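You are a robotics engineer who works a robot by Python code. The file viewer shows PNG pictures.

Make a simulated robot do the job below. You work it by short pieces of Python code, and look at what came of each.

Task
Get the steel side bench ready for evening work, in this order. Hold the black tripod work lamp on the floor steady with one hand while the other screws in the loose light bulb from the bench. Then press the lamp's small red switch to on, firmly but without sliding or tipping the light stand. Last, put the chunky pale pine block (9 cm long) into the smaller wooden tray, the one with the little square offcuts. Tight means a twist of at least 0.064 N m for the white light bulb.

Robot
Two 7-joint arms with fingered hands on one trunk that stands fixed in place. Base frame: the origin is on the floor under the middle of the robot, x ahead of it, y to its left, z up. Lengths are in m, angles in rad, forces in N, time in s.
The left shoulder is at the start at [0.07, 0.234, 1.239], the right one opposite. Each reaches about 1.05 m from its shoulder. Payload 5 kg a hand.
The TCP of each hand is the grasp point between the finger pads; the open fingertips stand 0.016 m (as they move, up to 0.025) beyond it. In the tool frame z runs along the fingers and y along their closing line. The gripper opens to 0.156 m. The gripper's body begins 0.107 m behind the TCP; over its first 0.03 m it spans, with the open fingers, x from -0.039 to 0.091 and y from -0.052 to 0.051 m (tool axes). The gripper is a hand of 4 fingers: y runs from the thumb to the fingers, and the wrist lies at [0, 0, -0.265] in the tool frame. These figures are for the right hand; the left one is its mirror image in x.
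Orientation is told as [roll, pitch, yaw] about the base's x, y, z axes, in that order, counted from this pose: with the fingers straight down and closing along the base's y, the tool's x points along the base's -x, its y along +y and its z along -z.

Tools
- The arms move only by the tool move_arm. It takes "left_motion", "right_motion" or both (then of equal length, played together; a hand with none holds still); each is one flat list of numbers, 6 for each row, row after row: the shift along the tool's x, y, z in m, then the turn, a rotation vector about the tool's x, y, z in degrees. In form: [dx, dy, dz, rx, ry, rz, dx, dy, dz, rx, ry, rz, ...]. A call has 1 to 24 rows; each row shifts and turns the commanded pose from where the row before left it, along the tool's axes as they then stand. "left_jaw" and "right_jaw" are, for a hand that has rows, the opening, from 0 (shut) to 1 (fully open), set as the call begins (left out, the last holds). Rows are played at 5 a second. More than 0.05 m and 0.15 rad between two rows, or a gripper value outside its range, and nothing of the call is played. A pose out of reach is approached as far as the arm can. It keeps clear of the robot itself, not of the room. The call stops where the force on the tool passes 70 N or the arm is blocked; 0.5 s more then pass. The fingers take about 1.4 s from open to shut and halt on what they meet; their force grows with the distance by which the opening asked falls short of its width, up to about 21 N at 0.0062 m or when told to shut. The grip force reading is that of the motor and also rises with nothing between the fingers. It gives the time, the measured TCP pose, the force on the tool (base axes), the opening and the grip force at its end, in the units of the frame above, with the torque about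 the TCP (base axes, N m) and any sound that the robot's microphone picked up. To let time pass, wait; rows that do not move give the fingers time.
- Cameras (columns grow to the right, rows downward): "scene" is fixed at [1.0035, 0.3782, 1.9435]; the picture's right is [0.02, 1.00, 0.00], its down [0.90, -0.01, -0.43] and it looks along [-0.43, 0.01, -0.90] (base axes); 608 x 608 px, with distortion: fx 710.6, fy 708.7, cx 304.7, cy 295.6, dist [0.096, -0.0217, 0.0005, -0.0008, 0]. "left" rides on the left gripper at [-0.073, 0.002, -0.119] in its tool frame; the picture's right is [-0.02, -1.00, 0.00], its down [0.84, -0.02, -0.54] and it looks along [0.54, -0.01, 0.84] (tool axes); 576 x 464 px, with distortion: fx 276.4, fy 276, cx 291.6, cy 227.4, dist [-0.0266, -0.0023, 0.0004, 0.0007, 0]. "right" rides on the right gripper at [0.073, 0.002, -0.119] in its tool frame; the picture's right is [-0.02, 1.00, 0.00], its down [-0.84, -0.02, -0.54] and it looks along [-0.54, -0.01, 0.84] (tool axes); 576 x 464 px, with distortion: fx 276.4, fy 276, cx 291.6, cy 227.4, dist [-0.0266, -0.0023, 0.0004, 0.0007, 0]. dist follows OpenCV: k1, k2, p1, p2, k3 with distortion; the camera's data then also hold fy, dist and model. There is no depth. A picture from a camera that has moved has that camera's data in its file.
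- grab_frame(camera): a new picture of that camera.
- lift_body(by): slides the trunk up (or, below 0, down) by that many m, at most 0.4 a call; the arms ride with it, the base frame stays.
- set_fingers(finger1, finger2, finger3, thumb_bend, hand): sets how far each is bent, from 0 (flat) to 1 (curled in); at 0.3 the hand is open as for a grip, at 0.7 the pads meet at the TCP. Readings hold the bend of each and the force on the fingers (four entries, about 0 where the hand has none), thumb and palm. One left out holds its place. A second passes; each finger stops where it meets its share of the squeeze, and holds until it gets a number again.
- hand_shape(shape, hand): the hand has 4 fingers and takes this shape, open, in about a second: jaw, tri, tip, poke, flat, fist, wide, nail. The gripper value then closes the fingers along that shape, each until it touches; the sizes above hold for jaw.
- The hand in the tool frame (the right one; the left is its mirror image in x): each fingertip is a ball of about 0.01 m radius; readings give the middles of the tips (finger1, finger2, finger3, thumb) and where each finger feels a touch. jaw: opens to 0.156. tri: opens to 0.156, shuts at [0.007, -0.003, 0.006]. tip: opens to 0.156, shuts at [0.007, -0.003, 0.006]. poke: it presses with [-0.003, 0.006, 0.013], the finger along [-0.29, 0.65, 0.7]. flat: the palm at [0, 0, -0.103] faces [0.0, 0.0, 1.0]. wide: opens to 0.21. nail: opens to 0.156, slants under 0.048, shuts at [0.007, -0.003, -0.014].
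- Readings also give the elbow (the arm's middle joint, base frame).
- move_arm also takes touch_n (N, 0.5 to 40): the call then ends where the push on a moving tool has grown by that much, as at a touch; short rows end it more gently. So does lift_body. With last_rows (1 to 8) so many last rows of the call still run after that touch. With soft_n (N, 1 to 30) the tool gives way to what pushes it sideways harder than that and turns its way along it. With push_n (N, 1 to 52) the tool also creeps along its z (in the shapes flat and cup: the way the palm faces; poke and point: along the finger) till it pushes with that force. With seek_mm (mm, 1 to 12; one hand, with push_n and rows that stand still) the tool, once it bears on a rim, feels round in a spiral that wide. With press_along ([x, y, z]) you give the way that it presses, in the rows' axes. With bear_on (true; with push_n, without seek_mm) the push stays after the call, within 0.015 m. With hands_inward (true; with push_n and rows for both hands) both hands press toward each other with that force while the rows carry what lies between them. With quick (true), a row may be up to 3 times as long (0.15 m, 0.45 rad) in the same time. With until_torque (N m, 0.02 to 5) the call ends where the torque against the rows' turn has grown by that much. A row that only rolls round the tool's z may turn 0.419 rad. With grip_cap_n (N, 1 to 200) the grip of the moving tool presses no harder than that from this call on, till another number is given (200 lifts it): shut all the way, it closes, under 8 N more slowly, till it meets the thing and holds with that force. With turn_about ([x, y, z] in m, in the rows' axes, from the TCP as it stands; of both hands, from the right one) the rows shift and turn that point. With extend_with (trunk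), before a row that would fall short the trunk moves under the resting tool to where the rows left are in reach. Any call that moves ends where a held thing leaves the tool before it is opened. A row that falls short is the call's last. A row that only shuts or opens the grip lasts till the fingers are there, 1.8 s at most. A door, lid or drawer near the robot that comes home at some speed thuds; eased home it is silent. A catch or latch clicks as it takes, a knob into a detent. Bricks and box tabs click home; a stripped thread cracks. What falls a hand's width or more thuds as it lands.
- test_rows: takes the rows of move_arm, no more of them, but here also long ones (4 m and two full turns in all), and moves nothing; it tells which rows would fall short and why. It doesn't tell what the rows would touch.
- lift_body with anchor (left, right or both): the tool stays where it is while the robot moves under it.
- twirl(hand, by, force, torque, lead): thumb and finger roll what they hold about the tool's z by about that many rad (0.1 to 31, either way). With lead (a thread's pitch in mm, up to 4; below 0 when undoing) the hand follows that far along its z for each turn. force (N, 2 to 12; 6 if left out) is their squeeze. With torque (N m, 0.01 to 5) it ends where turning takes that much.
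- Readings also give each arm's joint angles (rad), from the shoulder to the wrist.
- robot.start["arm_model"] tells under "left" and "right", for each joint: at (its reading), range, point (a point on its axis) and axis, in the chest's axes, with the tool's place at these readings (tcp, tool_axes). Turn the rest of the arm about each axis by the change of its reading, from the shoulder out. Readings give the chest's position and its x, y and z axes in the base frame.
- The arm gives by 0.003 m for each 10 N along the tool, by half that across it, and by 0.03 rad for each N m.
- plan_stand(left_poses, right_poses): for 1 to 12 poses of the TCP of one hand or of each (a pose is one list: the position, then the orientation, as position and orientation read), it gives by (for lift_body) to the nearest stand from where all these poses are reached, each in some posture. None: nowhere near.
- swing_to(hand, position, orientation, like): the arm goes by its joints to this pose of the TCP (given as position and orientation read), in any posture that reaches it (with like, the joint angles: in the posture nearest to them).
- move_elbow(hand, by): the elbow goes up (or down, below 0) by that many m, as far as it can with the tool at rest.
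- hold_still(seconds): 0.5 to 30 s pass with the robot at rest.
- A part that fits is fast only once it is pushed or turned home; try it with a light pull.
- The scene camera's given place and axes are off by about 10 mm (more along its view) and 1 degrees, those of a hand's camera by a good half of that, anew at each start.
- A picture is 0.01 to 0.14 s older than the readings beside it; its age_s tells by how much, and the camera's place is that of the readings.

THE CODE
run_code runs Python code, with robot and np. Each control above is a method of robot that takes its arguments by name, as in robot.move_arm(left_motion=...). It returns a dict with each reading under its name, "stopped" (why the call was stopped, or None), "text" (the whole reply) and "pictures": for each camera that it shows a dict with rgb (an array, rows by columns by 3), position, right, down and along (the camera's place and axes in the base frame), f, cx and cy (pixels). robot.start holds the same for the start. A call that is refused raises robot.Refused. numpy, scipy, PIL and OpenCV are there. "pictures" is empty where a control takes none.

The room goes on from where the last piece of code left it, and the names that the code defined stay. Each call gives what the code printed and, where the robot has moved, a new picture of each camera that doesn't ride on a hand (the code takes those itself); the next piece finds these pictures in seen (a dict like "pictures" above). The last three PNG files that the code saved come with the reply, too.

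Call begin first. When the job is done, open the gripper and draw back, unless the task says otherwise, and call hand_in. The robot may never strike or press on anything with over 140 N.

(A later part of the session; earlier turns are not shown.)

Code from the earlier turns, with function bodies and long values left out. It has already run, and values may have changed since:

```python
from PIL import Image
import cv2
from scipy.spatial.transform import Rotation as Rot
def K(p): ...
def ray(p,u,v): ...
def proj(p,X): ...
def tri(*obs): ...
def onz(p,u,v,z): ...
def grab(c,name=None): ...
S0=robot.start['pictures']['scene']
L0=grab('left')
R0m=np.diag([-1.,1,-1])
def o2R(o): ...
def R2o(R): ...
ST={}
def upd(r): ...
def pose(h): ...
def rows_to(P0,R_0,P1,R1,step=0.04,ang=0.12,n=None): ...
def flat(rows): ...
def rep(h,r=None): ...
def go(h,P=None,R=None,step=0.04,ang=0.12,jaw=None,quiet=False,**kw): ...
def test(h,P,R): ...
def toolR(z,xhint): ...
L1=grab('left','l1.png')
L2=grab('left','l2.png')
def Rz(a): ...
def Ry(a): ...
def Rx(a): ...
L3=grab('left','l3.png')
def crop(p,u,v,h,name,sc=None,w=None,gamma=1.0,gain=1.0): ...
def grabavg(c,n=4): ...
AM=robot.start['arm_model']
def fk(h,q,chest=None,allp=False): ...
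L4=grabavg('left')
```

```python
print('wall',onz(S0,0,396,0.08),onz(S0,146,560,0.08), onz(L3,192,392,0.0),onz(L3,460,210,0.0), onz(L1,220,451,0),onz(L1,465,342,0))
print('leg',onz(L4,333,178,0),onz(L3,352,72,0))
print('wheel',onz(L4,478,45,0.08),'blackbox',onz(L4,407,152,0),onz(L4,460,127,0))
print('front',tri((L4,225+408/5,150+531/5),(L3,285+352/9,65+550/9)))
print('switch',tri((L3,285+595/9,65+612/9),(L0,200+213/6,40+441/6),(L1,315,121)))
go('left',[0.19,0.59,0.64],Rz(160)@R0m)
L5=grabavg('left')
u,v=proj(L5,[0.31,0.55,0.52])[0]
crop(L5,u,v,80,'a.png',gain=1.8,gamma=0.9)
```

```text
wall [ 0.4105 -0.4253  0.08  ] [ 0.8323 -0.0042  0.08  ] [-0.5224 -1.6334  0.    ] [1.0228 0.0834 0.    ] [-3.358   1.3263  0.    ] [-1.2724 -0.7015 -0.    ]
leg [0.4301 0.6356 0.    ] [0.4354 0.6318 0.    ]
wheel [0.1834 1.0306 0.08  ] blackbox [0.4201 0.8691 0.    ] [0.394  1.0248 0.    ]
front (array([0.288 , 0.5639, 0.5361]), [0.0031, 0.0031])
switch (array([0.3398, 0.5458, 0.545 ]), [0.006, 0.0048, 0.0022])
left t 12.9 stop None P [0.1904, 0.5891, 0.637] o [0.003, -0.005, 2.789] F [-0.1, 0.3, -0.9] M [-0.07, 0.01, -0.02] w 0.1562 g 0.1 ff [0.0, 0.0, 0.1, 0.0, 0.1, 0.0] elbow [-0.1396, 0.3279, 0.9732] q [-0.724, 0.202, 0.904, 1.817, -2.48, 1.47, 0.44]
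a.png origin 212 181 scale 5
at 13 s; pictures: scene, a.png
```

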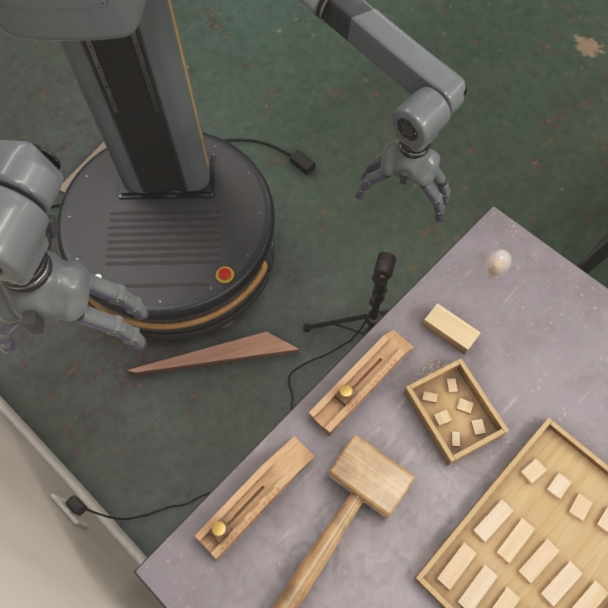

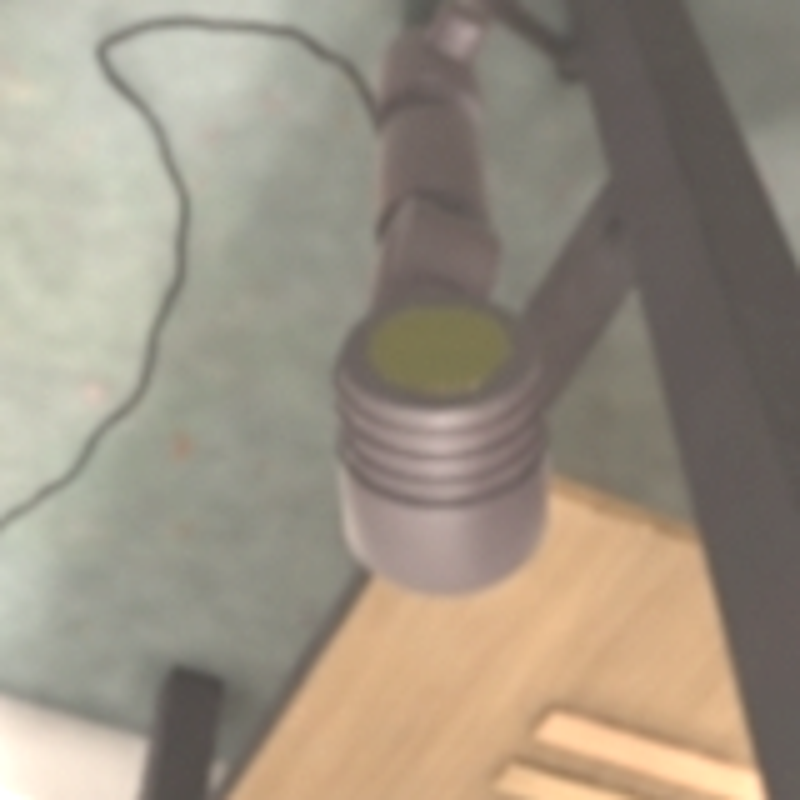

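```python
go('left',[0.20,0.50,0.70],Rz(200)@R0m)
L6=grabavg('left')
test('left',[0.27,0.44,0.68],Rz(250)@R0m)
go('left',[0.27,0.44,0.68],Rz(250)@R0m)
L7=grabavg('left')
for p,n in((L6,'a.png'),(L7,'b.png')):
    u,v=proj(p,[0.31,0.55,0.50])[0]
    crop(p,u,v,90,n,gain=1.8,gamma=0.9)
```

```text
left t 14.5 stop None P [0.1982, 0.4999, 0.7005] o [-0.01, 0.011, -2.784] F [-0.5, -0.5, -0.4] M [0.0, -0.01, 0.0] w 0.1562 g 0.0 ff [0.1, 0.1, 0.0, 0.0, 0.1, 0.0] elbow [-0.1538, 0.2536, 0.9665] q [-0.742, -0.016, 0.915, 2.168, -2.588, 1.625, 1.201]
every row is in reach
left fingertips at the last pose, as now bent (base frame): [[0.346, 0.39, 0.674], [0.361, 0.431, 0.674], [0.196, 0.492, 0.674], [0.181, 0.451, 0.674]]
left t 16.5 stop None P [0.2727, 0.4414, 0.6804] o [-0.004, -0.004, -1.917] F [-0.6, -0.7, 0.9] M [0.01, 0.0, 0.0] w 0.1562 g 0.1 ff [0.0, 0.1, 0.0, 0.1, 0.0, 0.1] elbow [-0.1334, 0.3103, 0.961] q [-0.703, 0.164, 0.653, 2.131, -2.628, 1.602, 2.36]
a.png origin 203 126 scale 5
b.png origin 200 133 scale 5
at 17 s; pictures: scene, a.png, b.png
```

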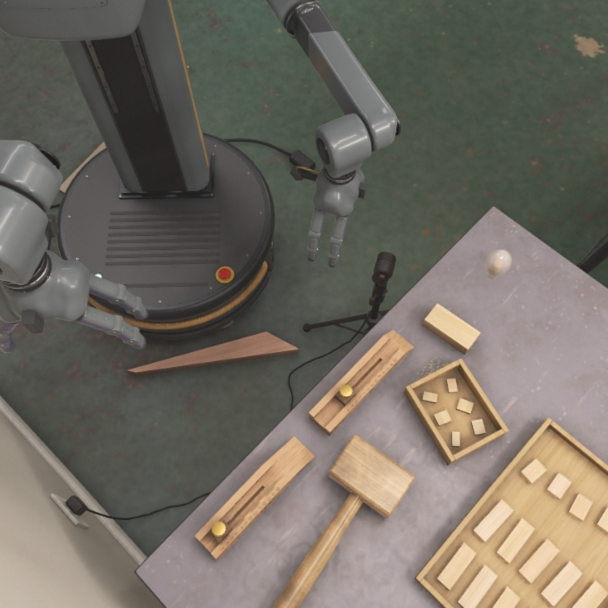

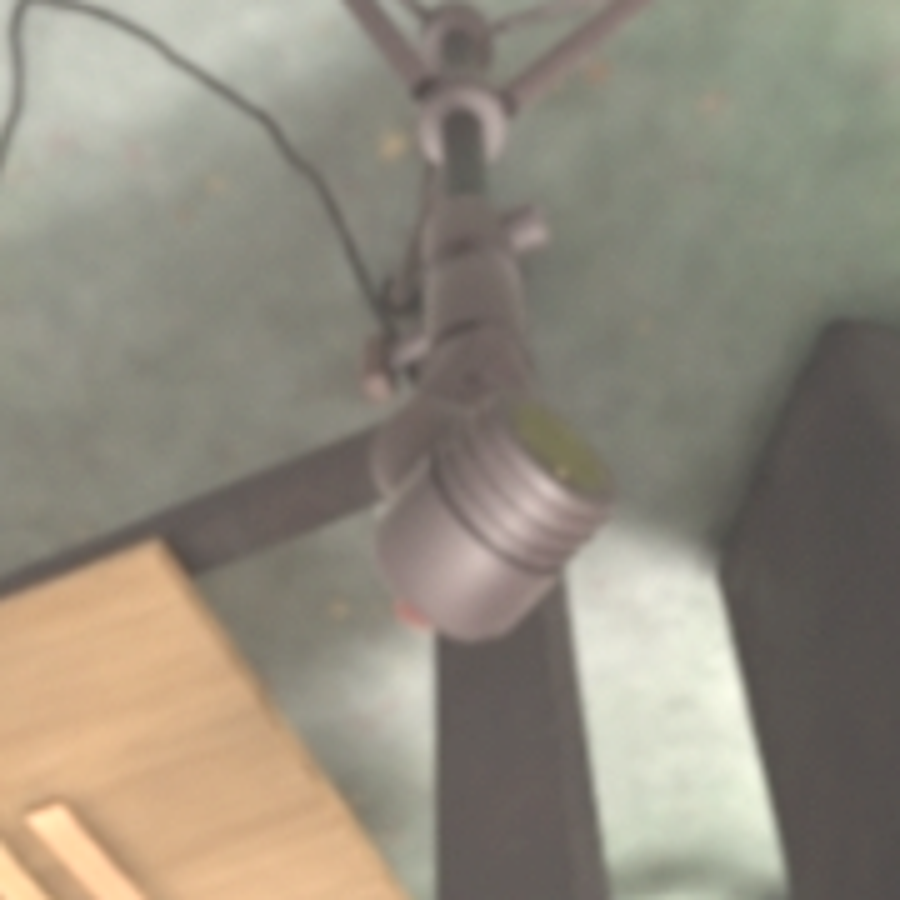

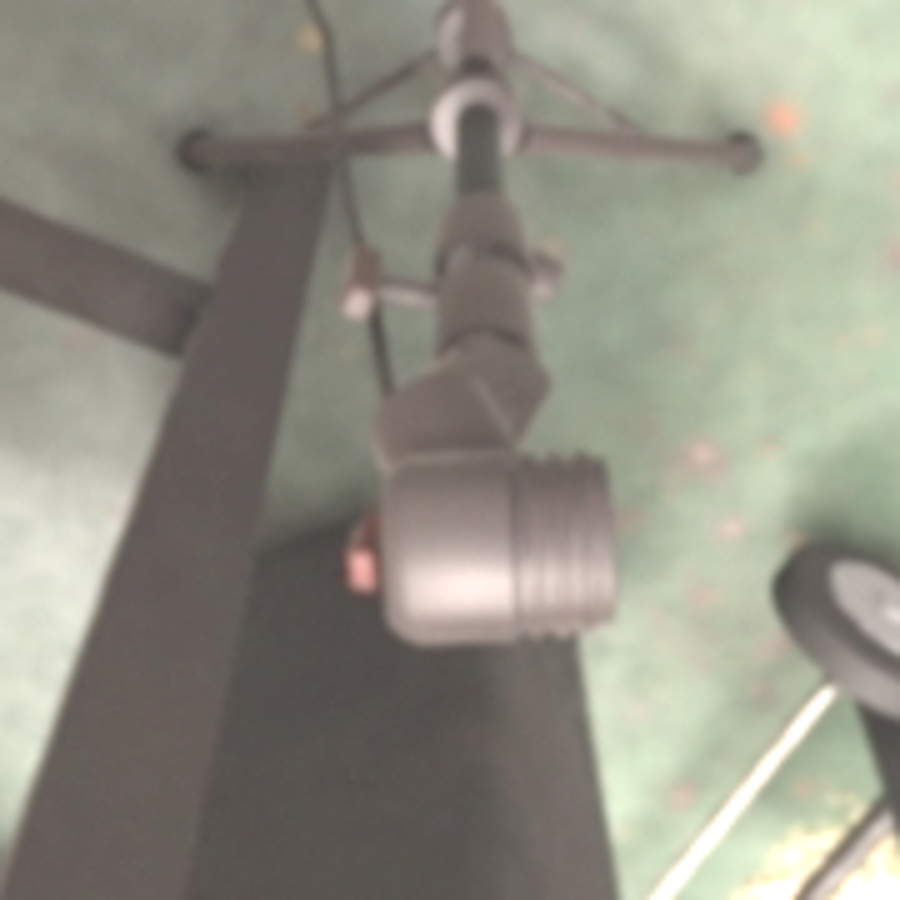

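```python
Rv=Rz(250)@R0m@Ry(35)
print(Rv[:,2], Rv@np.array([0.54,0,0.84]))
test('left',[0.275,0.45,0.55],Rv)
```

```text
[ 0.1962  0.539  -0.8192] [ 0.3161  0.8684 -0.3784]
left hand would fall short: row 2, 3 (row 2: joint 5, 7 at its end (1 is at the shoulder); short by 0.012 m and 0.07 rad; another posture of the arm reaches the last pose; with extend_with the robot looks for a place from which the rows are in reach)
left fingertips at the last pose, as now bent (base frame): [[0.351, 0.405, 0.533], [0.364, 0.439, 0.558], [0.199, 0.5, 0.557], [0.186, 0.466, 0.532]]
at 17 s; pictures: scene
```

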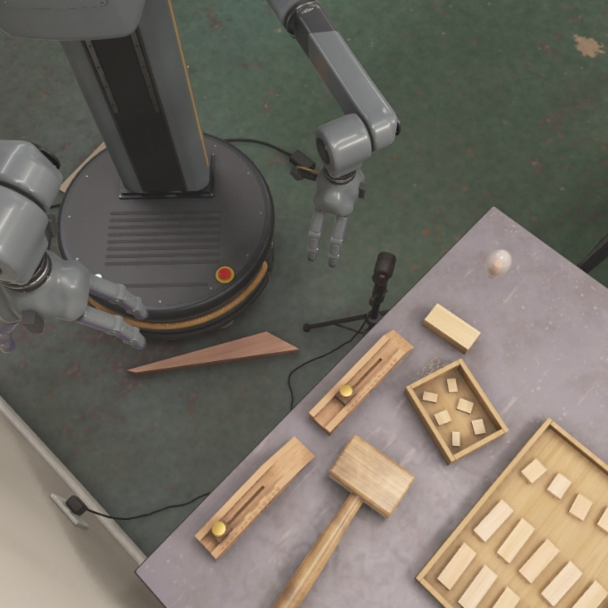

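```python
from scipy.optimize import least_squares
CN={'left':(np.array([-0.073,0.002,-0.119]),None),'right':(np.array([0.073,0.002,-0.119]),None)}
def camR(p): return np.stack([p['right'],p['down'],p['along']],1)
# nominal camera in tool frame
P_,R_=L7['P'],L7['R']
print(R_.T@(L7['position']-P_), R_.T@camR(L7))
for p in (L4,L5,L6): print(p['R'].T@(p['position']-p['P']))
def corr(p,x):
    Rc=camR(p);q=dict(p);q['position']=p['position']+Rc@x[:3];Rn=Rc@Rot.from_rotvec(x[3:6]).as_matrix()
    q['right'],q['down'],q['along']=Rn.T;return q
def ortho(p,z=0,x0=-0.5,y0=0.1,n=400,res=0.003):
    gx,gy=np.meshgrid(x0+res*np.arange(n),y0+res*np.arange(n),indexing='ij')
    X=np.stack([gx.ravel(),gy.ravel(),np.full(n*n,z)],1)
    uv=proj(p,X).astype('float32').reshape(n,n,2)
    d=((X-p['position'])@p['along']/np.linalg.norm(X-p['position'],axis=1)).reshape(n,n)
    im=cv2.remap(p['rgb'],uv[...,0],uv[...,1],cv2.INTER_CUBIC)
    im[d<0.55]=0
    return im
LV=[L0,L1,L2,L3,L4,L5,L6,L7]
O=[ortho(p) for p in LV]
Image.fromarray(np.vstack([np.hstack(O[:4]),np.hstack(O[4:])])).save('a.png')
```

```text
[-0.0726  0.0021 -0.1177] [[-0.0248  0.8367  0.547 ]
 [-0.9997 -0.0212 -0.013 ]
 [ 0.0007 -0.5472  0.8371]]
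[-0.0716 -0.0004 -0.119 ]
[-0.072   0.0009 -0.1196]
[-0.0711  0.0007 -0.1202]
at 17 s; pictures: a.png
```

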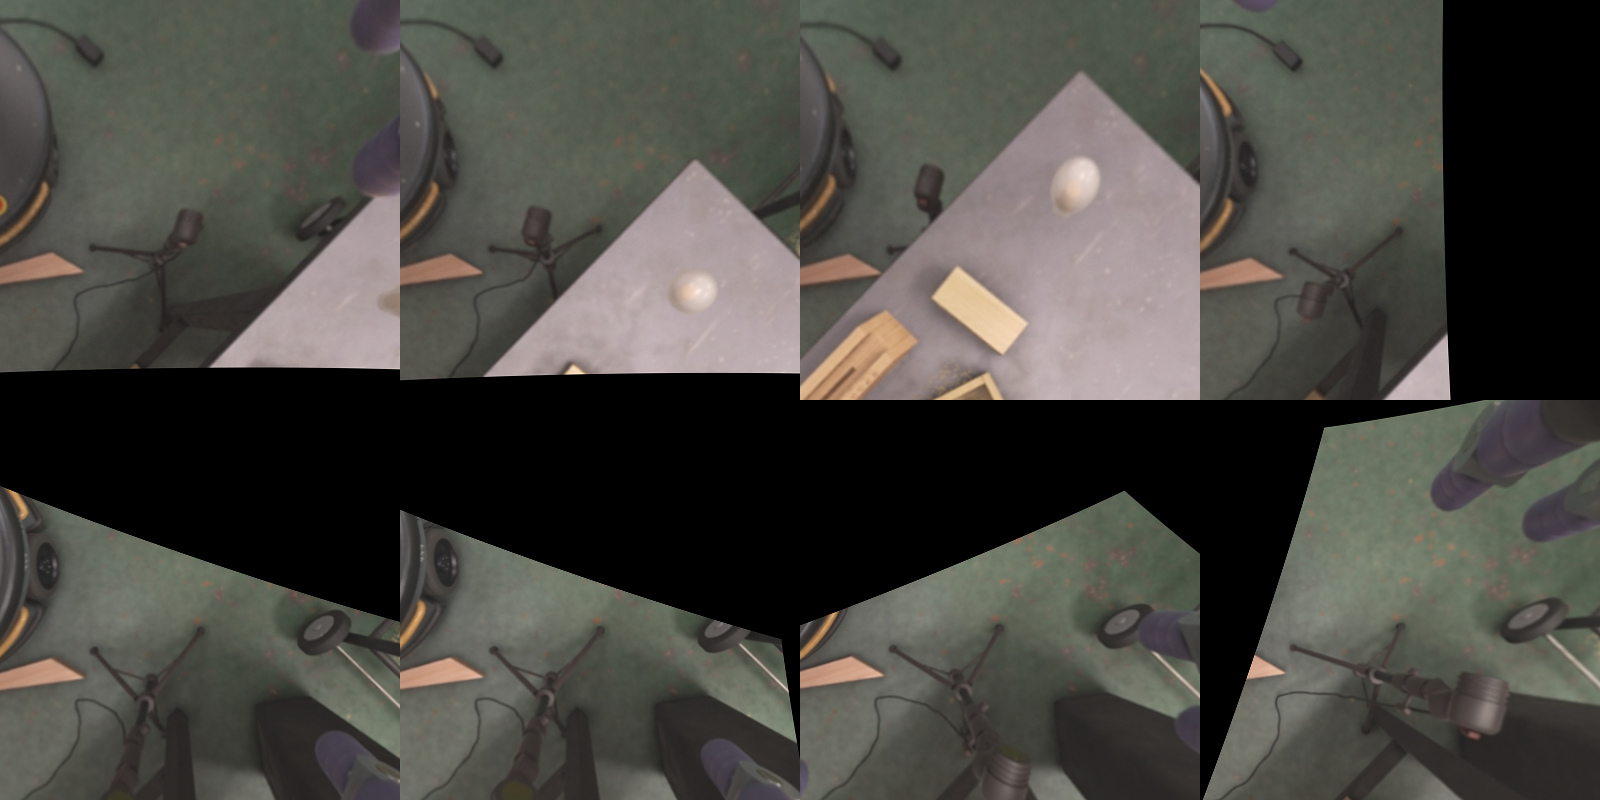

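```python
def grab(c,name=None):
    r=upd(robot.grab_frame(camera=c));p=r['pictures'][c]
    if c!='scene': p['P'],p['R']=pose(c);p['q']=ST[c+'_joint angles']
    if name: Image.fromarray(p['rgb']).resize((p['rgb'].shape[1]*2,p['rgb'].shape[0]*2),Image.BICUBIC).save(name)
    return p
print(pose('left')[0]); p=grab('left'); print(p['P'],p['R'].T@(p['position']-p['P']),p['R'].T@camR(p))
def feat(im):
    a=im.astype('float32')
    s=a.sum(2)+1
    rg=(a[...,0]-a[...,1])/s*300
    g=np.log(s+20)*30
    f=lambda x: cv2.GaussianBlur(x,(0,0),1.2)-cv2.GaussianBlur(x,(0,0),6)
    floor=((a[...,1]>a[...,2]-1)&(a[...,1]>40)&(a[...,0]<a[...,1]+25)&(a[...,1]<170)).astype('float32')
    return np.dstack([f(rg),f(g)]),floor
def matches(V,z=0,x0=-0.6,y0=-0.2,n=520,res=0.003,hw=16,sr=16,thr=0.72,usefloor=True):
    Fs=[feat(ortho(p,z,x0,y0,n,res)) for p in V];M=[]
    for i in range(len(V)):
        for j in range(i+1,len(V)):
            (A,ma),(B,mb)=Fs[i],Fs[j]
            for r in range(hw+sr,n-hw-sr,24):
                for c in range(hw+sr,n-hw-sr,24):
                    if usefloor and (ma[r-hw-4:r+hw+4,c-hw-4:c+hw+4].mean()<0.98 or mb[r-hw-4:r+hw+4,c-hw-4:c+hw+4].mean()<0.98): continue
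                    T=A[r-hw:r+hw,c-hw:c+hw]
                    if T.std()<0.2: continue
                    cc=cv2.matchTemplate(B[r-hw-sr:r+hw+sr,c-hw-sr:c+hw+sr],T,cv2.TM_CCOEFF_NORMED)
                    a,b=np.unravel_index(cc.argmax(),cc.shape)
                    if cc[a,b]<thr or min(a,b)==0 or max(a,b)==2*sr: continue
                    da=0.5*(cc[a-1,b]-cc[a+1,b])/(cc[a-1,b]-2*cc[a,b]+cc[a+1,b]);db=0.5*(cc[a,b-1]-cc[a,b+1])/(cc[a,b-1]-2*cc[a,b]+cc[a,b+1])
                    Xa=[x0+res*(r-.5),y0+res*(c-.5),z];Xb=[x0+res*(r-.5+a+da-sr),y0+res*(c-.5+b+db-sr),z]
                    M.append((i,j,*proj(V[i],Xa)[0],*proj(V[j],Xb)[0],z))
    return np.array(M)
VV=LV+[S0]
M=matches(VV);print(len(M));
import collections;print(collections.Counter((int(a),int(b)) for a,b in M[:,:2]))
def rays(p,uv):
    x=cv2.undistortPoints(np.array(uv,float).reshape(-1,1,2),K(p),np.array(p['dist'],float))[:,0]
    d=np.c_[x,np.ones(len(x))]@camR(p).T
    return d/np.linalg.norm(d,axis=1)[:,None]
def resf(x):
    V=[corr(p,x[:6]+x[12+6*k:18+6*k]) for k,p in enumerate(LV)]+[corr(S0,x[6:12])]
    XA=np.zeros((len(M),3));XB=XA.copy()
    for k,p in enumerate(V):
        for col,X,s in((0,XA,slice(2,4)),(1,XB,slice(4,6))):
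            m=M[:,col]==k
            if m.any():
                d=rays(p,M[m,s]);X[m]=p['position']+d*((M[m,6]-p['position'][2])/d[:,2])[:,None]
    pr=np.r_[x[:3]/0.005,x[3:6]/0.01,x[6:9]/0.012,x[9:12]/0.017,(x[12:].reshape(-1,6)/np.array([.001]*3+[.002]*3)).ravel()]
    return np.r_[((XA-XB)[:,:2]/0.003).ravel(),pr]
sol=least_squares(resf,np.zeros(12+6*len(LV)),loss='soft_l1',x_scale=0.01)
print(sol.x[:6],sol.x[6:12]);print(sol.x[12:].reshape(-1,6));print(np.median(np.abs(resf(sol.x)[:2*len(M)]))*0.003,np.median(np.abs(resf(sol.x*0)[:2*len(M)]))*0.003)
```

```text
[0.2727 0.4414 0.6804]
[0.2727 0.4414 0.6804] [-0.0726  0.0021 -0.1177] [[-0.0248  0.8367  0.547 ]
 [-0.9997 -0.0212 -0.013 ]
 [ 0.0007 -0.5472  0.8371]]
1159
Counter({(0, 1): 104, (4, 5): 90, (0, 3): 65, (1, 2): 65, (1, 3): 64, (0, 2): 61, (6, 7): 56, (4, 6): 55, (0, 7): 54, (3, 4): 53, (5, 6): 46, (3, 5): 44, (3, 7): 42, (1, 7): 38, (2, 3): 38, (0, 6): 37, (3, 6): 35, (4, 7): 35, (0, 4): 32, (5, 7): 24, (1, 6): 23, (0, 5): 21, (1, 4): 20, (1, 5): 13, (7, 8): 13, (2, 7): 10, (2, 4): 8, (2, 6): 6, (2, 5): 4, (0, 8): 3})
[-0.0019  0.0007  0.013   0.0054 -0.0059  0.0084] [-0.001   0.0033  0.0006 -0.0207 -0.0068  0.0043]
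[[ 0.0003 -0.0007  0.      0.0022  0.0014 -0.0013]
 [ 0.0002 -0.0003  0.0016  0.0012  0.0031 -0.0002]
 [-0.      0.0002  0.0001 -0.0036  0.0002 -0.0013]
 [-0.0003 -0.0001  0.0004  0.0002 -0.0019  0.0057]
 [-0.0002 -0.0002 -0.0005  0.0001  0.0003 -0.0028]
 [ 0.0001 -0.0001 -0.0003 -0.0002  0.0005 -0.0018]
 [ 0.0004  0.001   0.0001 -0.0021 -0.001   0.0065]
 [-0.0005  0.0004 -0.0006  0.0008 -0.0049  0.0043]]
0.0006283209838802983 0.0038688609312767797
at 17 s; pictures: none, as the robot has not moved
```

```python
from PIL import ImageDraw
CAL={'left':sol.x[:6].copy(),'scene':sol.x[6:12].copy(),'right':np.zeros(6)}
def overlay(p,curves,name,box=None,sc=2,gain=1.0,gamma=1.0):
    H,W=p['rgb'].shape[:2]
    box=[int(b) for b in (box or (0,0,W,H))]
    a=np.clip(((p['rgb']/255.)*gain)**gamma,0,1)
    im=Image.fromarray((a*255).astype('uint8')).crop(box).resize(((box[2]-box[0])*sc,(box[3]-box[1])*sc),Image.BICUBIC)
    d=ImageDraw.Draw(im)
    for uv,col in curves:
        pts=[((u+.5-box[0])*sc,(v+.5-box[1])*sc) for u,v in uv]
        if len(pts)==1: d.ellipse([pts[0][0]-2,pts[0][1]-2,pts[0][0]+2,pts[0][1]+2],fill=col)
        else: d.line(pts,fill=col,width=1)
    if name: im.save(name)
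    return im
def circ(c,n,r,N=48):
    n=np.array(n,float);n/=np.linalg.norm(n);a=np.cross(n,[0.13,0.27,0.9]);a/=np.linalg.norm(a);b=np.cross(n,a)
    t=np.linspace(0,2*np.pi,N+1)[:,None];return np.array(c)+r*(np.cos(t)*a+np.sin(t)*b)
def ball(p,c,r): return proj(p,circ(c,np.array(c)-p['position'],r))
tips=np.array([[-0.022,0.088,0.006],[0.022,0.088,0.006],[0.022,-0.088,0.006],[-0.022,-0.088,0.006]])
print(ST['left_fingertips'])
W=L7['P']+tips@L7['R'].T
pc=corr(L7,CAL['left'])
overlay(L7,[(ball(L7,c,0.01),'red') for c in W]+[(ball(pc,c,0.01),'lime') for c in W],'a.png',box=(60,130,530,290),sc=3,gain=1.5)
```

```text
[[-0.0222, 0.0878, 0.0068], [0.0225, 0.0884, 0.007], [0.0217, -0.0884, 0.0064], [-0.0217, -0.0874, 0.0058]]
at 17 s; pictures: a.png
```

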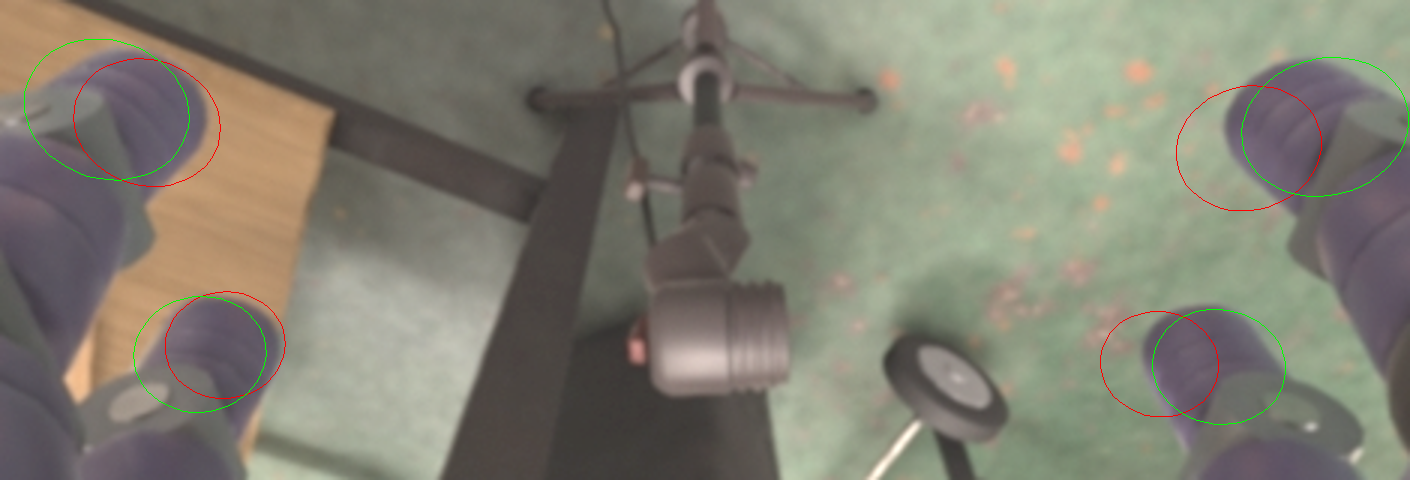

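```python
from scipy.ndimage import map_coordinates
def tipedges(p,x,tipsT,angs,r=0.01):
    pc=corr(p,x);a=p['rgb'].astype(float);m=(a[...,2]-a[...,1])/(a.sum(2)+20)
    m=cv2.GaussianBlur(m,(0,0),0.7);out=[]
    for k,(t,an) in enumerate(zip(tipsT,angs)):
        c=p['P']+p['R']@t;uv=proj(pc,c)[0];B=ball(pc,c,r);rad=np.linalg.norm(B-uv,axis=1).mean()
        for th in np.radians(an):
            d=np.array([np.cos(th),np.sin(th)]);s=np.arange(rad-12,rad+14,0.25)
            pr=map_coordinates(m,(uv[None]+s[:,None]*d)[:,::-1].T,order=1);g=-np.gradient(pr)
            g=np.convolve(g,np.ones(7)/7,'same');i=g.argmax()
            out.append((k,*(uv+s[i]*d)))
    return np.array(out)
angs=[np.arange(-75,25,10),np.arange(-85,5,10),np.arange(175,265,10),np.arange(155,255,10)]
E=[tipedges(p,CAL['left'],tips,angs) for p in (L4,L6,L7)]
Em=np.median(E,0)
def tipres(p,x,tipsT,Em,r):
    pc=corr(p,x);d=rays(pc,Em[:,1:]);c=p['P']+tipsT[Em[:,0].astype(int)]@p['R'].T-pc['position']
    return np.linalg.norm(np.cross(d,c),axis=1)-r
def resf2(x):
    return np.r_[resf(x[:-1]),tipres(L7,x[:6],tips,Em,x[-1])/0.0005,(x[-1]-0.01)/0.0005]
sol2=least_squares(resf2,np.r_[sol.x,0.01],loss='soft_l1',x_scale=0.01)
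print(sol2.x[:6],sol2.x[6:12],sol2.x[-1]);print(sol2.x[12:-1].reshape(-1,6));print(tipres(L7,sol2.x[:6],tips,Em,sol2.x[-1])*1000)
CAL['left']=sol2.x[:6].copy();CAL['scene']=sol2.x[6:12].copy()
pc=corr(L7,CAL['left'])
overlay(L7,[([e[1:]],'red') for e in Em]+[(ball(pc,c,0.01),'lime') for c in W],'a.png',box=(60,130,530,290),sc=3,gain=1.5)
LC=[corr(p,sol2.x[:6]+sol2.x[12+6*k:18+6*k]) for k,p in enumerate(LV)]
SC=corr(S0,CAL['scene'])
print('front',tri((LC[4],225+408/5-.5,150+531/5-.5),(LC[5],212+440/5-.5,181+350/5-.5),(LC[6],203+560/5-.5,126+446/5-.5)))
print('switch',tri((LC[3],285+595/9-.5,65+612/9-.5),(LC[0],200+213/6-.5,40+441/6-.5),(LC[7],200+360/5-.5,133+570/5-.5)))
print('corner',tri((LC[1],205.5,175.5),(LC[2],229,246),(SC,493,207)))
print('bulb',tri((LC[0],42,65),(LC[1],191.5,78.5),(LC[2],224.5,188),(SC,498,262)))
```

```text
[-0.0017  0.0009  0.0093  0.0049 -0.0089  0.0144] [-0.0031  0.0049 -0.0049 -0.0189 -0.0057  0.0103] 0.010026456437262306
[[ 0.0004  0.      0.0001  0.001   0.0021 -0.0015]
 [ 0.0002 -0.0001  0.0013  0.0004  0.0035 -0.0005]
 [ 0.0002  0.0002 -0.0002 -0.0041  0.001  -0.0015]
 [-0.      0.0003  0.0001 -0.0002 -0.0026  0.0046]
 [-0.0001 -0.0002 -0.0001  0.0002  0.0007 -0.0031]
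 [-0.     -0.0001  0.0004 -0.0001  0.0007 -0.0021]
 [ 0.0008  0.0008  0.0004 -0.0023 -0.001   0.006 ]
 [-0.      0.0006 -0.      0.0012 -0.0046  0.004 ]]
[-0.0866 -0.0568 -0.1291  0.1699  0.0749  0.0064  0.0414  0.5422  0.138
 -0.1772  0.0654 -0.0911 -0.366  -0.4486 -0.1402  0.0559  0.1223  0.304
  0.0388 -0.4825 -0.1164  0.1653 -0.1131  0.0655  0.0181 -0.3579 -0.5089
 -0.3366 -0.1189 -0.0808  0.274   0.3786  0.3552  0.144   0.0289 -0.0117
  0.2373  0.2808]
front (array([0.2837, 0.5616, 0.5341]), [0.0002, 0.0007, 0.0008])
switch (array([0.3374, 0.5459, 0.5402]), [0.0004, 0.0004, 0.0005])
corner (array([0.3   , 0.7393, 0.7628]), [0.0022, 0.0024, 0.0043])
bulb (array([0.4419, 0.7211, 0.809 ]), [0.0009, 0.0005, 0.0022, 0.003])
at 17 s; pictures: a.png
```

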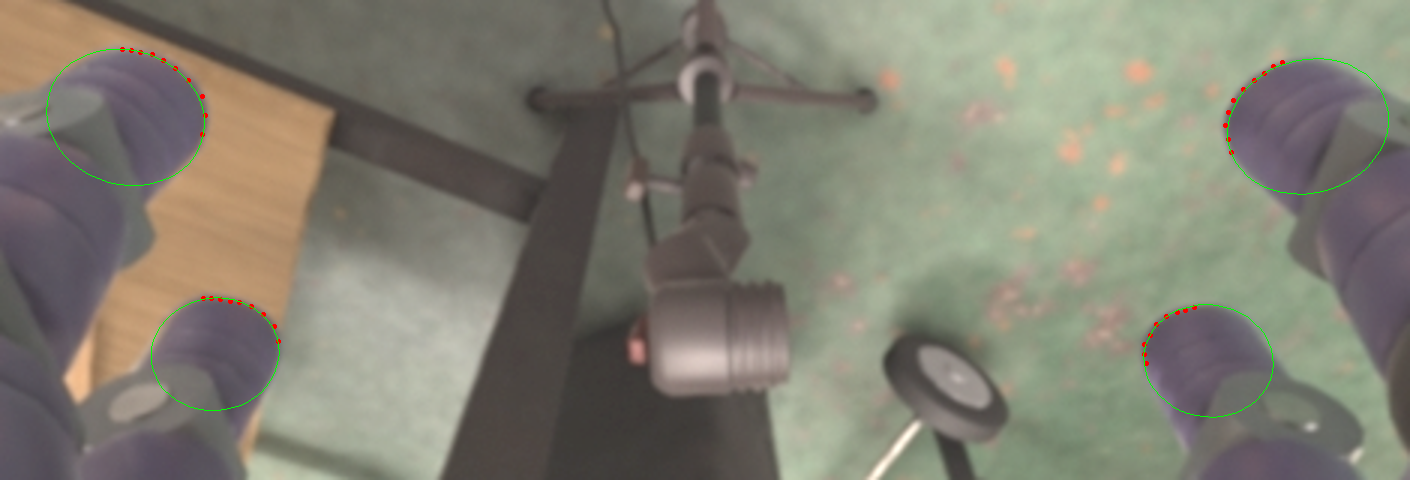

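```python
def lampcurves(p,F,a,pole=None):
    cs=[(proj(p,circ(F,a,0.0135)),'yellow'),(proj(p,circ(F,a,0.019)),'lime'),(proj(p,circ(F+a*0.021,a,0.0205)),'cyan'),(proj(p,circ(F+a*0.046,a,0.0205)),'lime'),(proj(p,[F-a*0.02,F+a*0.07]),'red')]
    if pole is not None:
        cs.append((proj(p,[[*pole,0.1],[*pole,0.5]]),'red'))
        for z in (0.3,0.35,0.4,0.45): cs.append((proj(p,circ([*pole,z],[0,0,1],0.015)),'orange'))
    return cs
def multi(ps,fn,X,name,h=45,sc=6,cols=3,gain=1.8,gamma=0.9):
    ims=[]
    for p in ps:
        u,v=proj(p,X)[0].astype(int)
        ims.append(np.array(overlay(p,fn(p),None,box=(u-h,v-h,u+h,v+h),sc=sc,gain=gain,gamma=gamma)))
    while len(ims)%cols: ims.append(ims[0]*0)
    Image.fromarray(np.vstack([np.hstack(ims[i:i+cols]) for i in range(0,len(ims),cols)])).save(name)
F=np.array([0.2837,0.5616,0.5341]);yw=np.radians(-16.3);a=np.array([np.cos(yw),np.sin(yw),0])
print('hub',tri((LC[4],225+379/5-.5,150+160/5-.5),(LC[6],203+462/5-.5,126+128/5-.5),(LC[7],200+478/5-.5,133+120/5-.5),(LC[3],285+345/9-.5,65+340/9-.5)))
print('wingnut',tri((LC[6],203+378/5-.5,126+385/5-.5),(LC[7],200+358/5-.5,133+303/5-.5)))
print('knob',tri((LC[6],203+535/5-.5,126+230/5-.5),(LC[7],200+545/5-.5,133+275/5-.5),(LC[5],212+458/5-.5,181+35/5-.5)))
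multi([LC[i] for i in (1,3,4,5,6,7)],lambda p:lampcurves(p,F,a),F+a*0.025,'a.png',h=36,sc=7)
```

```text
hub (array([0.3101, 0.5551, 0.2264]), [0.0024, 0.001, 0.0014, 0.0029])
wingnut (array([0.3404, 0.5328, 0.4235]), [0.0008, 0.0008])
knob (array([0.292 , 0.5684, 0.3722]), [0.0018, 0.0019, 0.0011])
at 17 s; pictures: a.png
```

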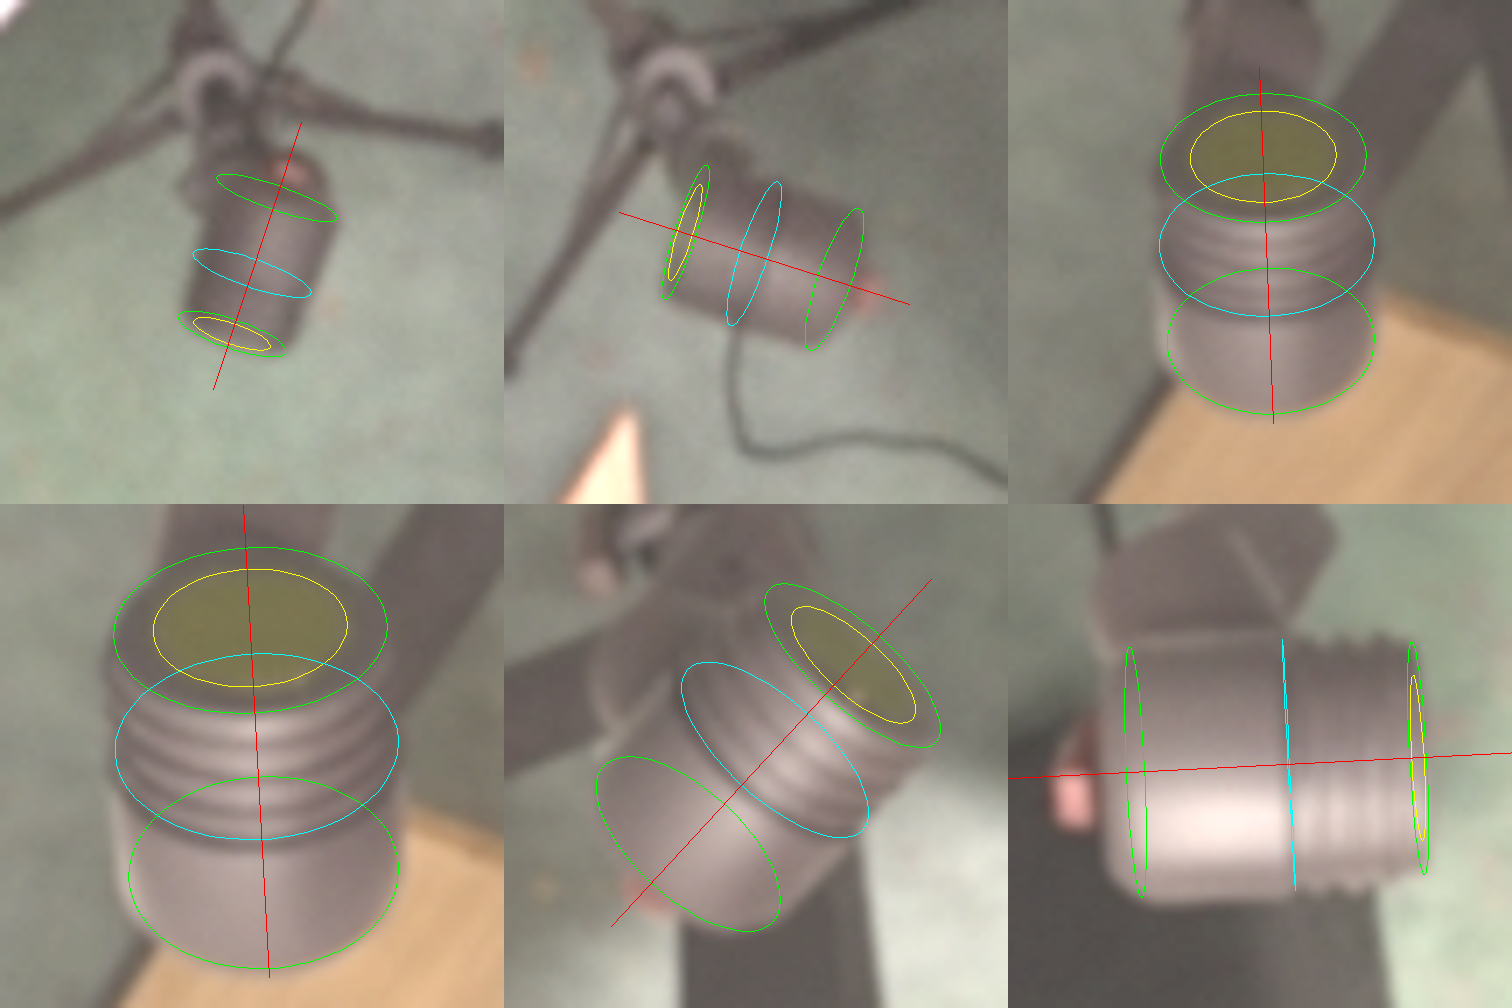

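```python
def G(c,n=3):
    ps=[grab(c) for i in range(n)]
    p=dict(ps[-1]);p['rgb']=np.mean([q['rgb'].astype(float) for q in ps],0).round().astype('uint8')
    q=corr(p,CAL[c]);q['raw']=p;return q
go('left',[0.26,0.47,0.93],Rz(200)@R0m)
go('left',[0.31,0.70,0.93],Rz(180)@R0m)
go('left',[0.33,0.72,0.87],Rz(180)@R0m)
B1=G('left')
u,v=proj(B1,[0.442,0.721,0.80])[0];crop(B1,u,v,70,'a.png')
Image.fromarray(B1['rgb']).save('b.png')
```

```text
left t 18.6 stop None P [0.2599, 0.472, 0.9282] o [0.0, 0.007, -2.802] F [0.7, -0.3, 0.0] M [0.04, 0.0, -0.02] w 0.1562 g 0.1 ff [0.0, 0.1, 0.0, 0.0, 0.1, 0.1] elbow [-0.1441, 0.4469, 1.0556] q [-0.913, 0.565, 1.14, 2.379, -1.99, 1.923, 1.759]
left t 20.4 stop None P [0.3049, 0.7026, 0.9251] o [0.006, -0.007, -3.137] F [0.1, -0.3, 0.6] M [0.03, -0.02, -0.02] w 0.1562 g 0.0 ff [0.0, 0.0, 0.0, 0.0, 0.1, 0.1] elbow [-0.0689, 0.5266, 1.1021] q [-0.862, 0.899, 1.19, 1.676, -1.972, 1.815, 1.045]
left t 21.3 stop None P [0.332, 0.7168, 0.8731] o [0.0, -0.001, 3.137] F [-0.5, 0.3, 0.5] M [0.03, -0.02, -0.04] w 0.1562 g 0.0 ff [0.1, 0.0, 0.1, 0.0, 0.1, 0.1] elbow [-0.0488, 0.5374, 1.1013] q [-0.815, 0.951, 1.044, 1.567, -1.984, 1.686, 1.033]
a.png origin 225 210 scale 6
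at 21 s; pictures: scene, a.png, b.png
```

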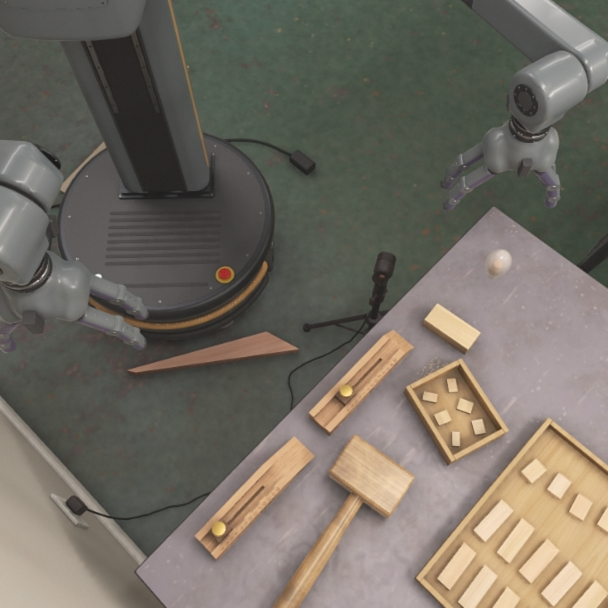

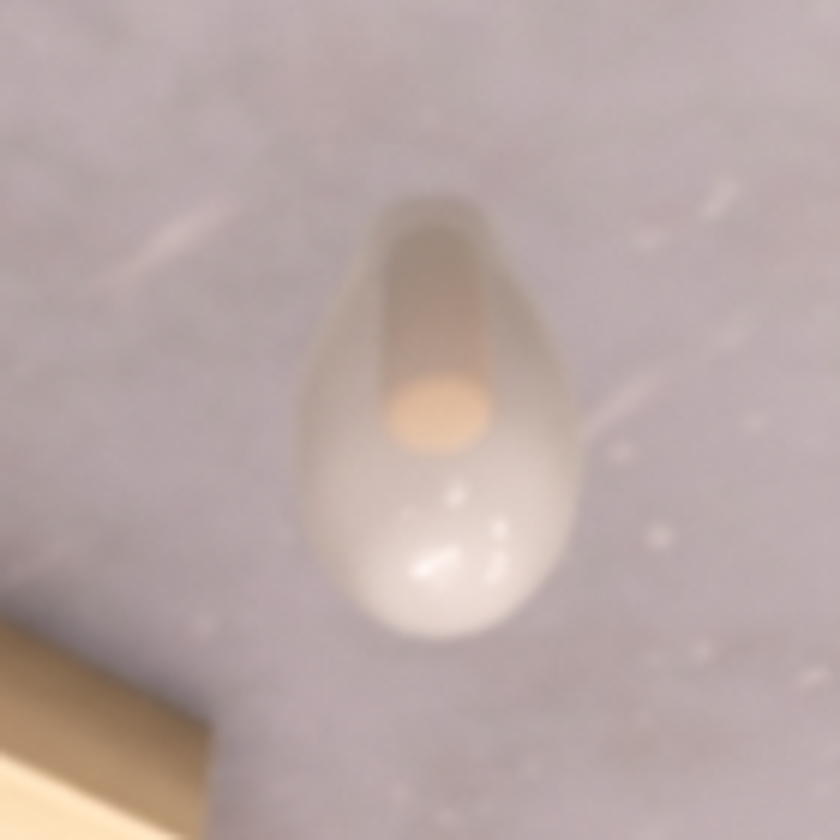

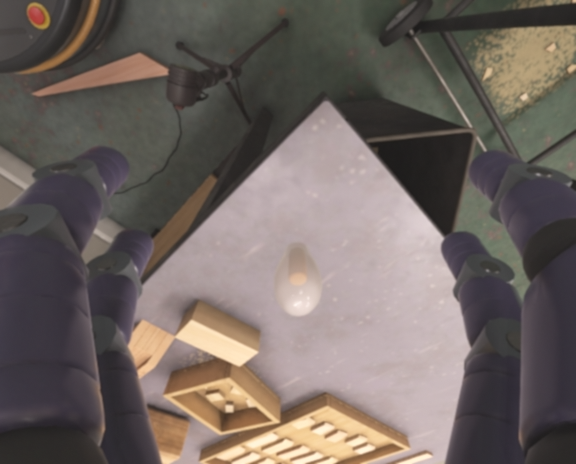

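```python
Rv=Rz(180)@R0m@Ry(40)
test('left',[0.34,0.72,0.83],Rv)
go('left',[0.34,0.72,0.83],Rv)
B2=G('left')
u,v=proj(B2,[0.442,0.721,0.80])[0];crop(B2,u,v,70,'a.png')
Image.fromarray(B2['rgb']).save('b.png')
```

```text
every row is in reach
left fingertips at the last pose, as now bent (base frame): [[0.328, 0.631, 0.813], [0.361, 0.631, 0.842], [0.361, 0.807, 0.842], [0.327, 0.807, 0.814]]
left t 22.9 stop None P [0.3408, 0.7192, 0.8302] o [-0.001, 0.701, -3.136] F [-0.8, 0.6, -0.4] M [-0.02, -0.02, -0.03] w 0.1562 g 0.0 ff [0.0, 0.0, 0.0, 0.0, 0.1, 0.0] elbow [-0.1162, 0.4098, 0.993] q [-0.691, 0.429, 1.121, 1.641, -1.773, 1.21, 0.576]
a.png origin 223 154 scale 6
at 23 s; pictures: scene, a.png, b.png
```

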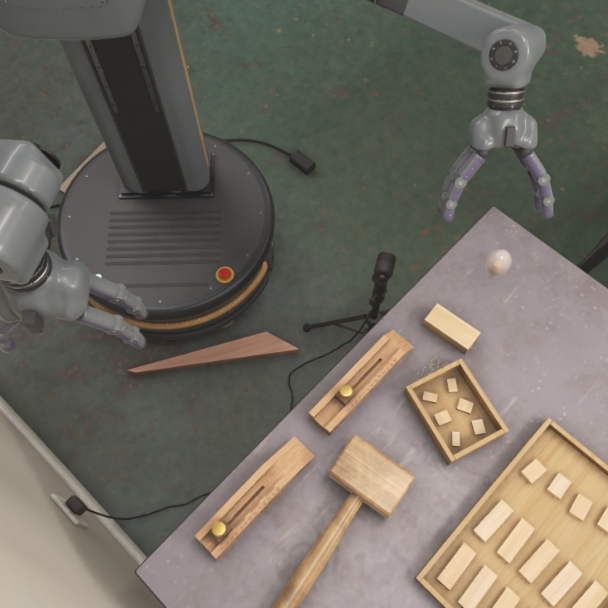

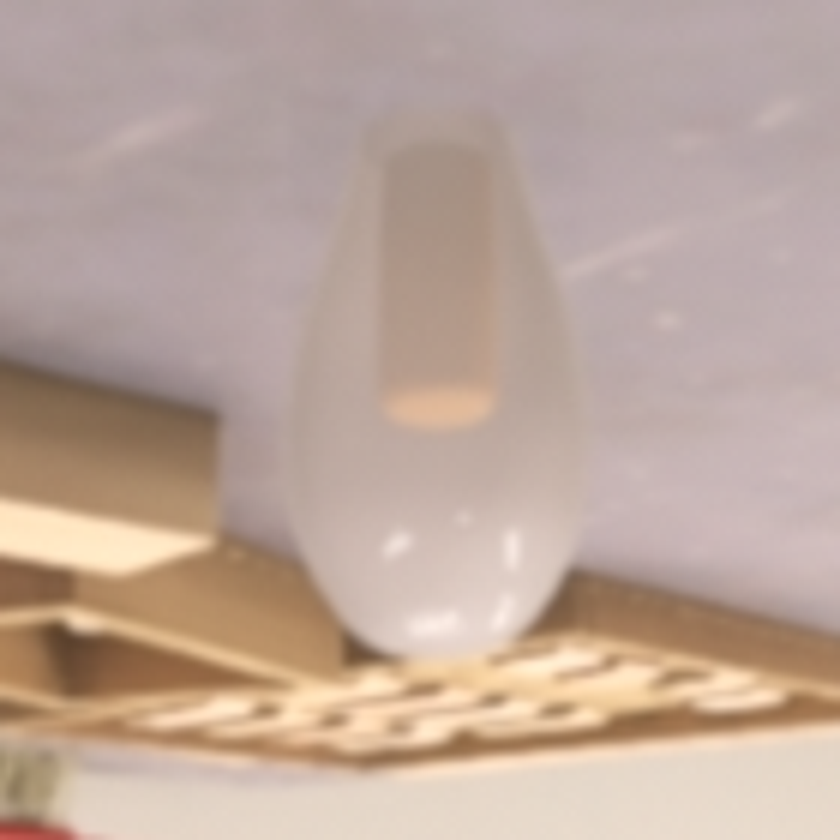

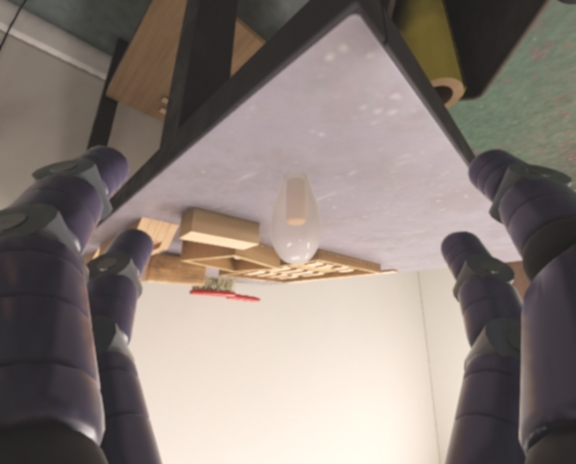

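```python
b1=lambda x,y:(B1,225+x/6-.5,210+y/6-.5); b2=lambda x,y:(B2,223+x/6-.5,154+y/6-.5)
print('fil top',tri(b1(438,412),b2(440,406)))
print('mark',tri(b1(660,537),b2(667,321)),tri(b1(622,452),b2(637,272)),tri(b1(722,197),b2(780,115)),tri(b1(430,117),b2(441,50)))
print('block corner',tri(b1(213,732),b2(220,418)))
crop(B2,296,190,40,'b.png',gain=1.0,gamma=2.0)
def bulbcurves(p,c,prof):
    return [(proj(p,circ([c[0],c[1],z],[0,0,1],r)),col) for z,r,col in prof]
c=np.array([0.4415,0.7215]);prof=[(0.764,0.012,'red'),(0.775,0.0125,'lime'),(0.79,0.018,'lime'),(0.81,0.021,'cyan'),(0.83,0.018,'lime'),(0.845,0.005,'lime')]
multi([B1,B2,LC[1],LC[2],LC[3],LC[0]],lambda p:bulbcurves(p,c,prof),[*c,0.80],'a.png',h=62,sc=4,gain=1,gamma=1.5)
```

```text
fil top (array([0.4423, 0.7229, 0.7966]), [0.0002, 0.0002])
mark (array([0.5154, 0.7688, 0.7544]), [0.0003, 0.0003]) (array([0.4924, 0.7596, 0.7541]), [0.0001, 0.0001]) (array([0.431 , 0.7717, 0.7557]), [0.0003, 0.0003]) (array([0.4152, 0.722 , 0.7551]), [0.0, 0.0])
block corner (array([0.5766, 0.6765, 0.7549]), [0.0, 0.0])
b.png origin 256 150 scale 11
at 23 s; pictures: b.png, a.png
```

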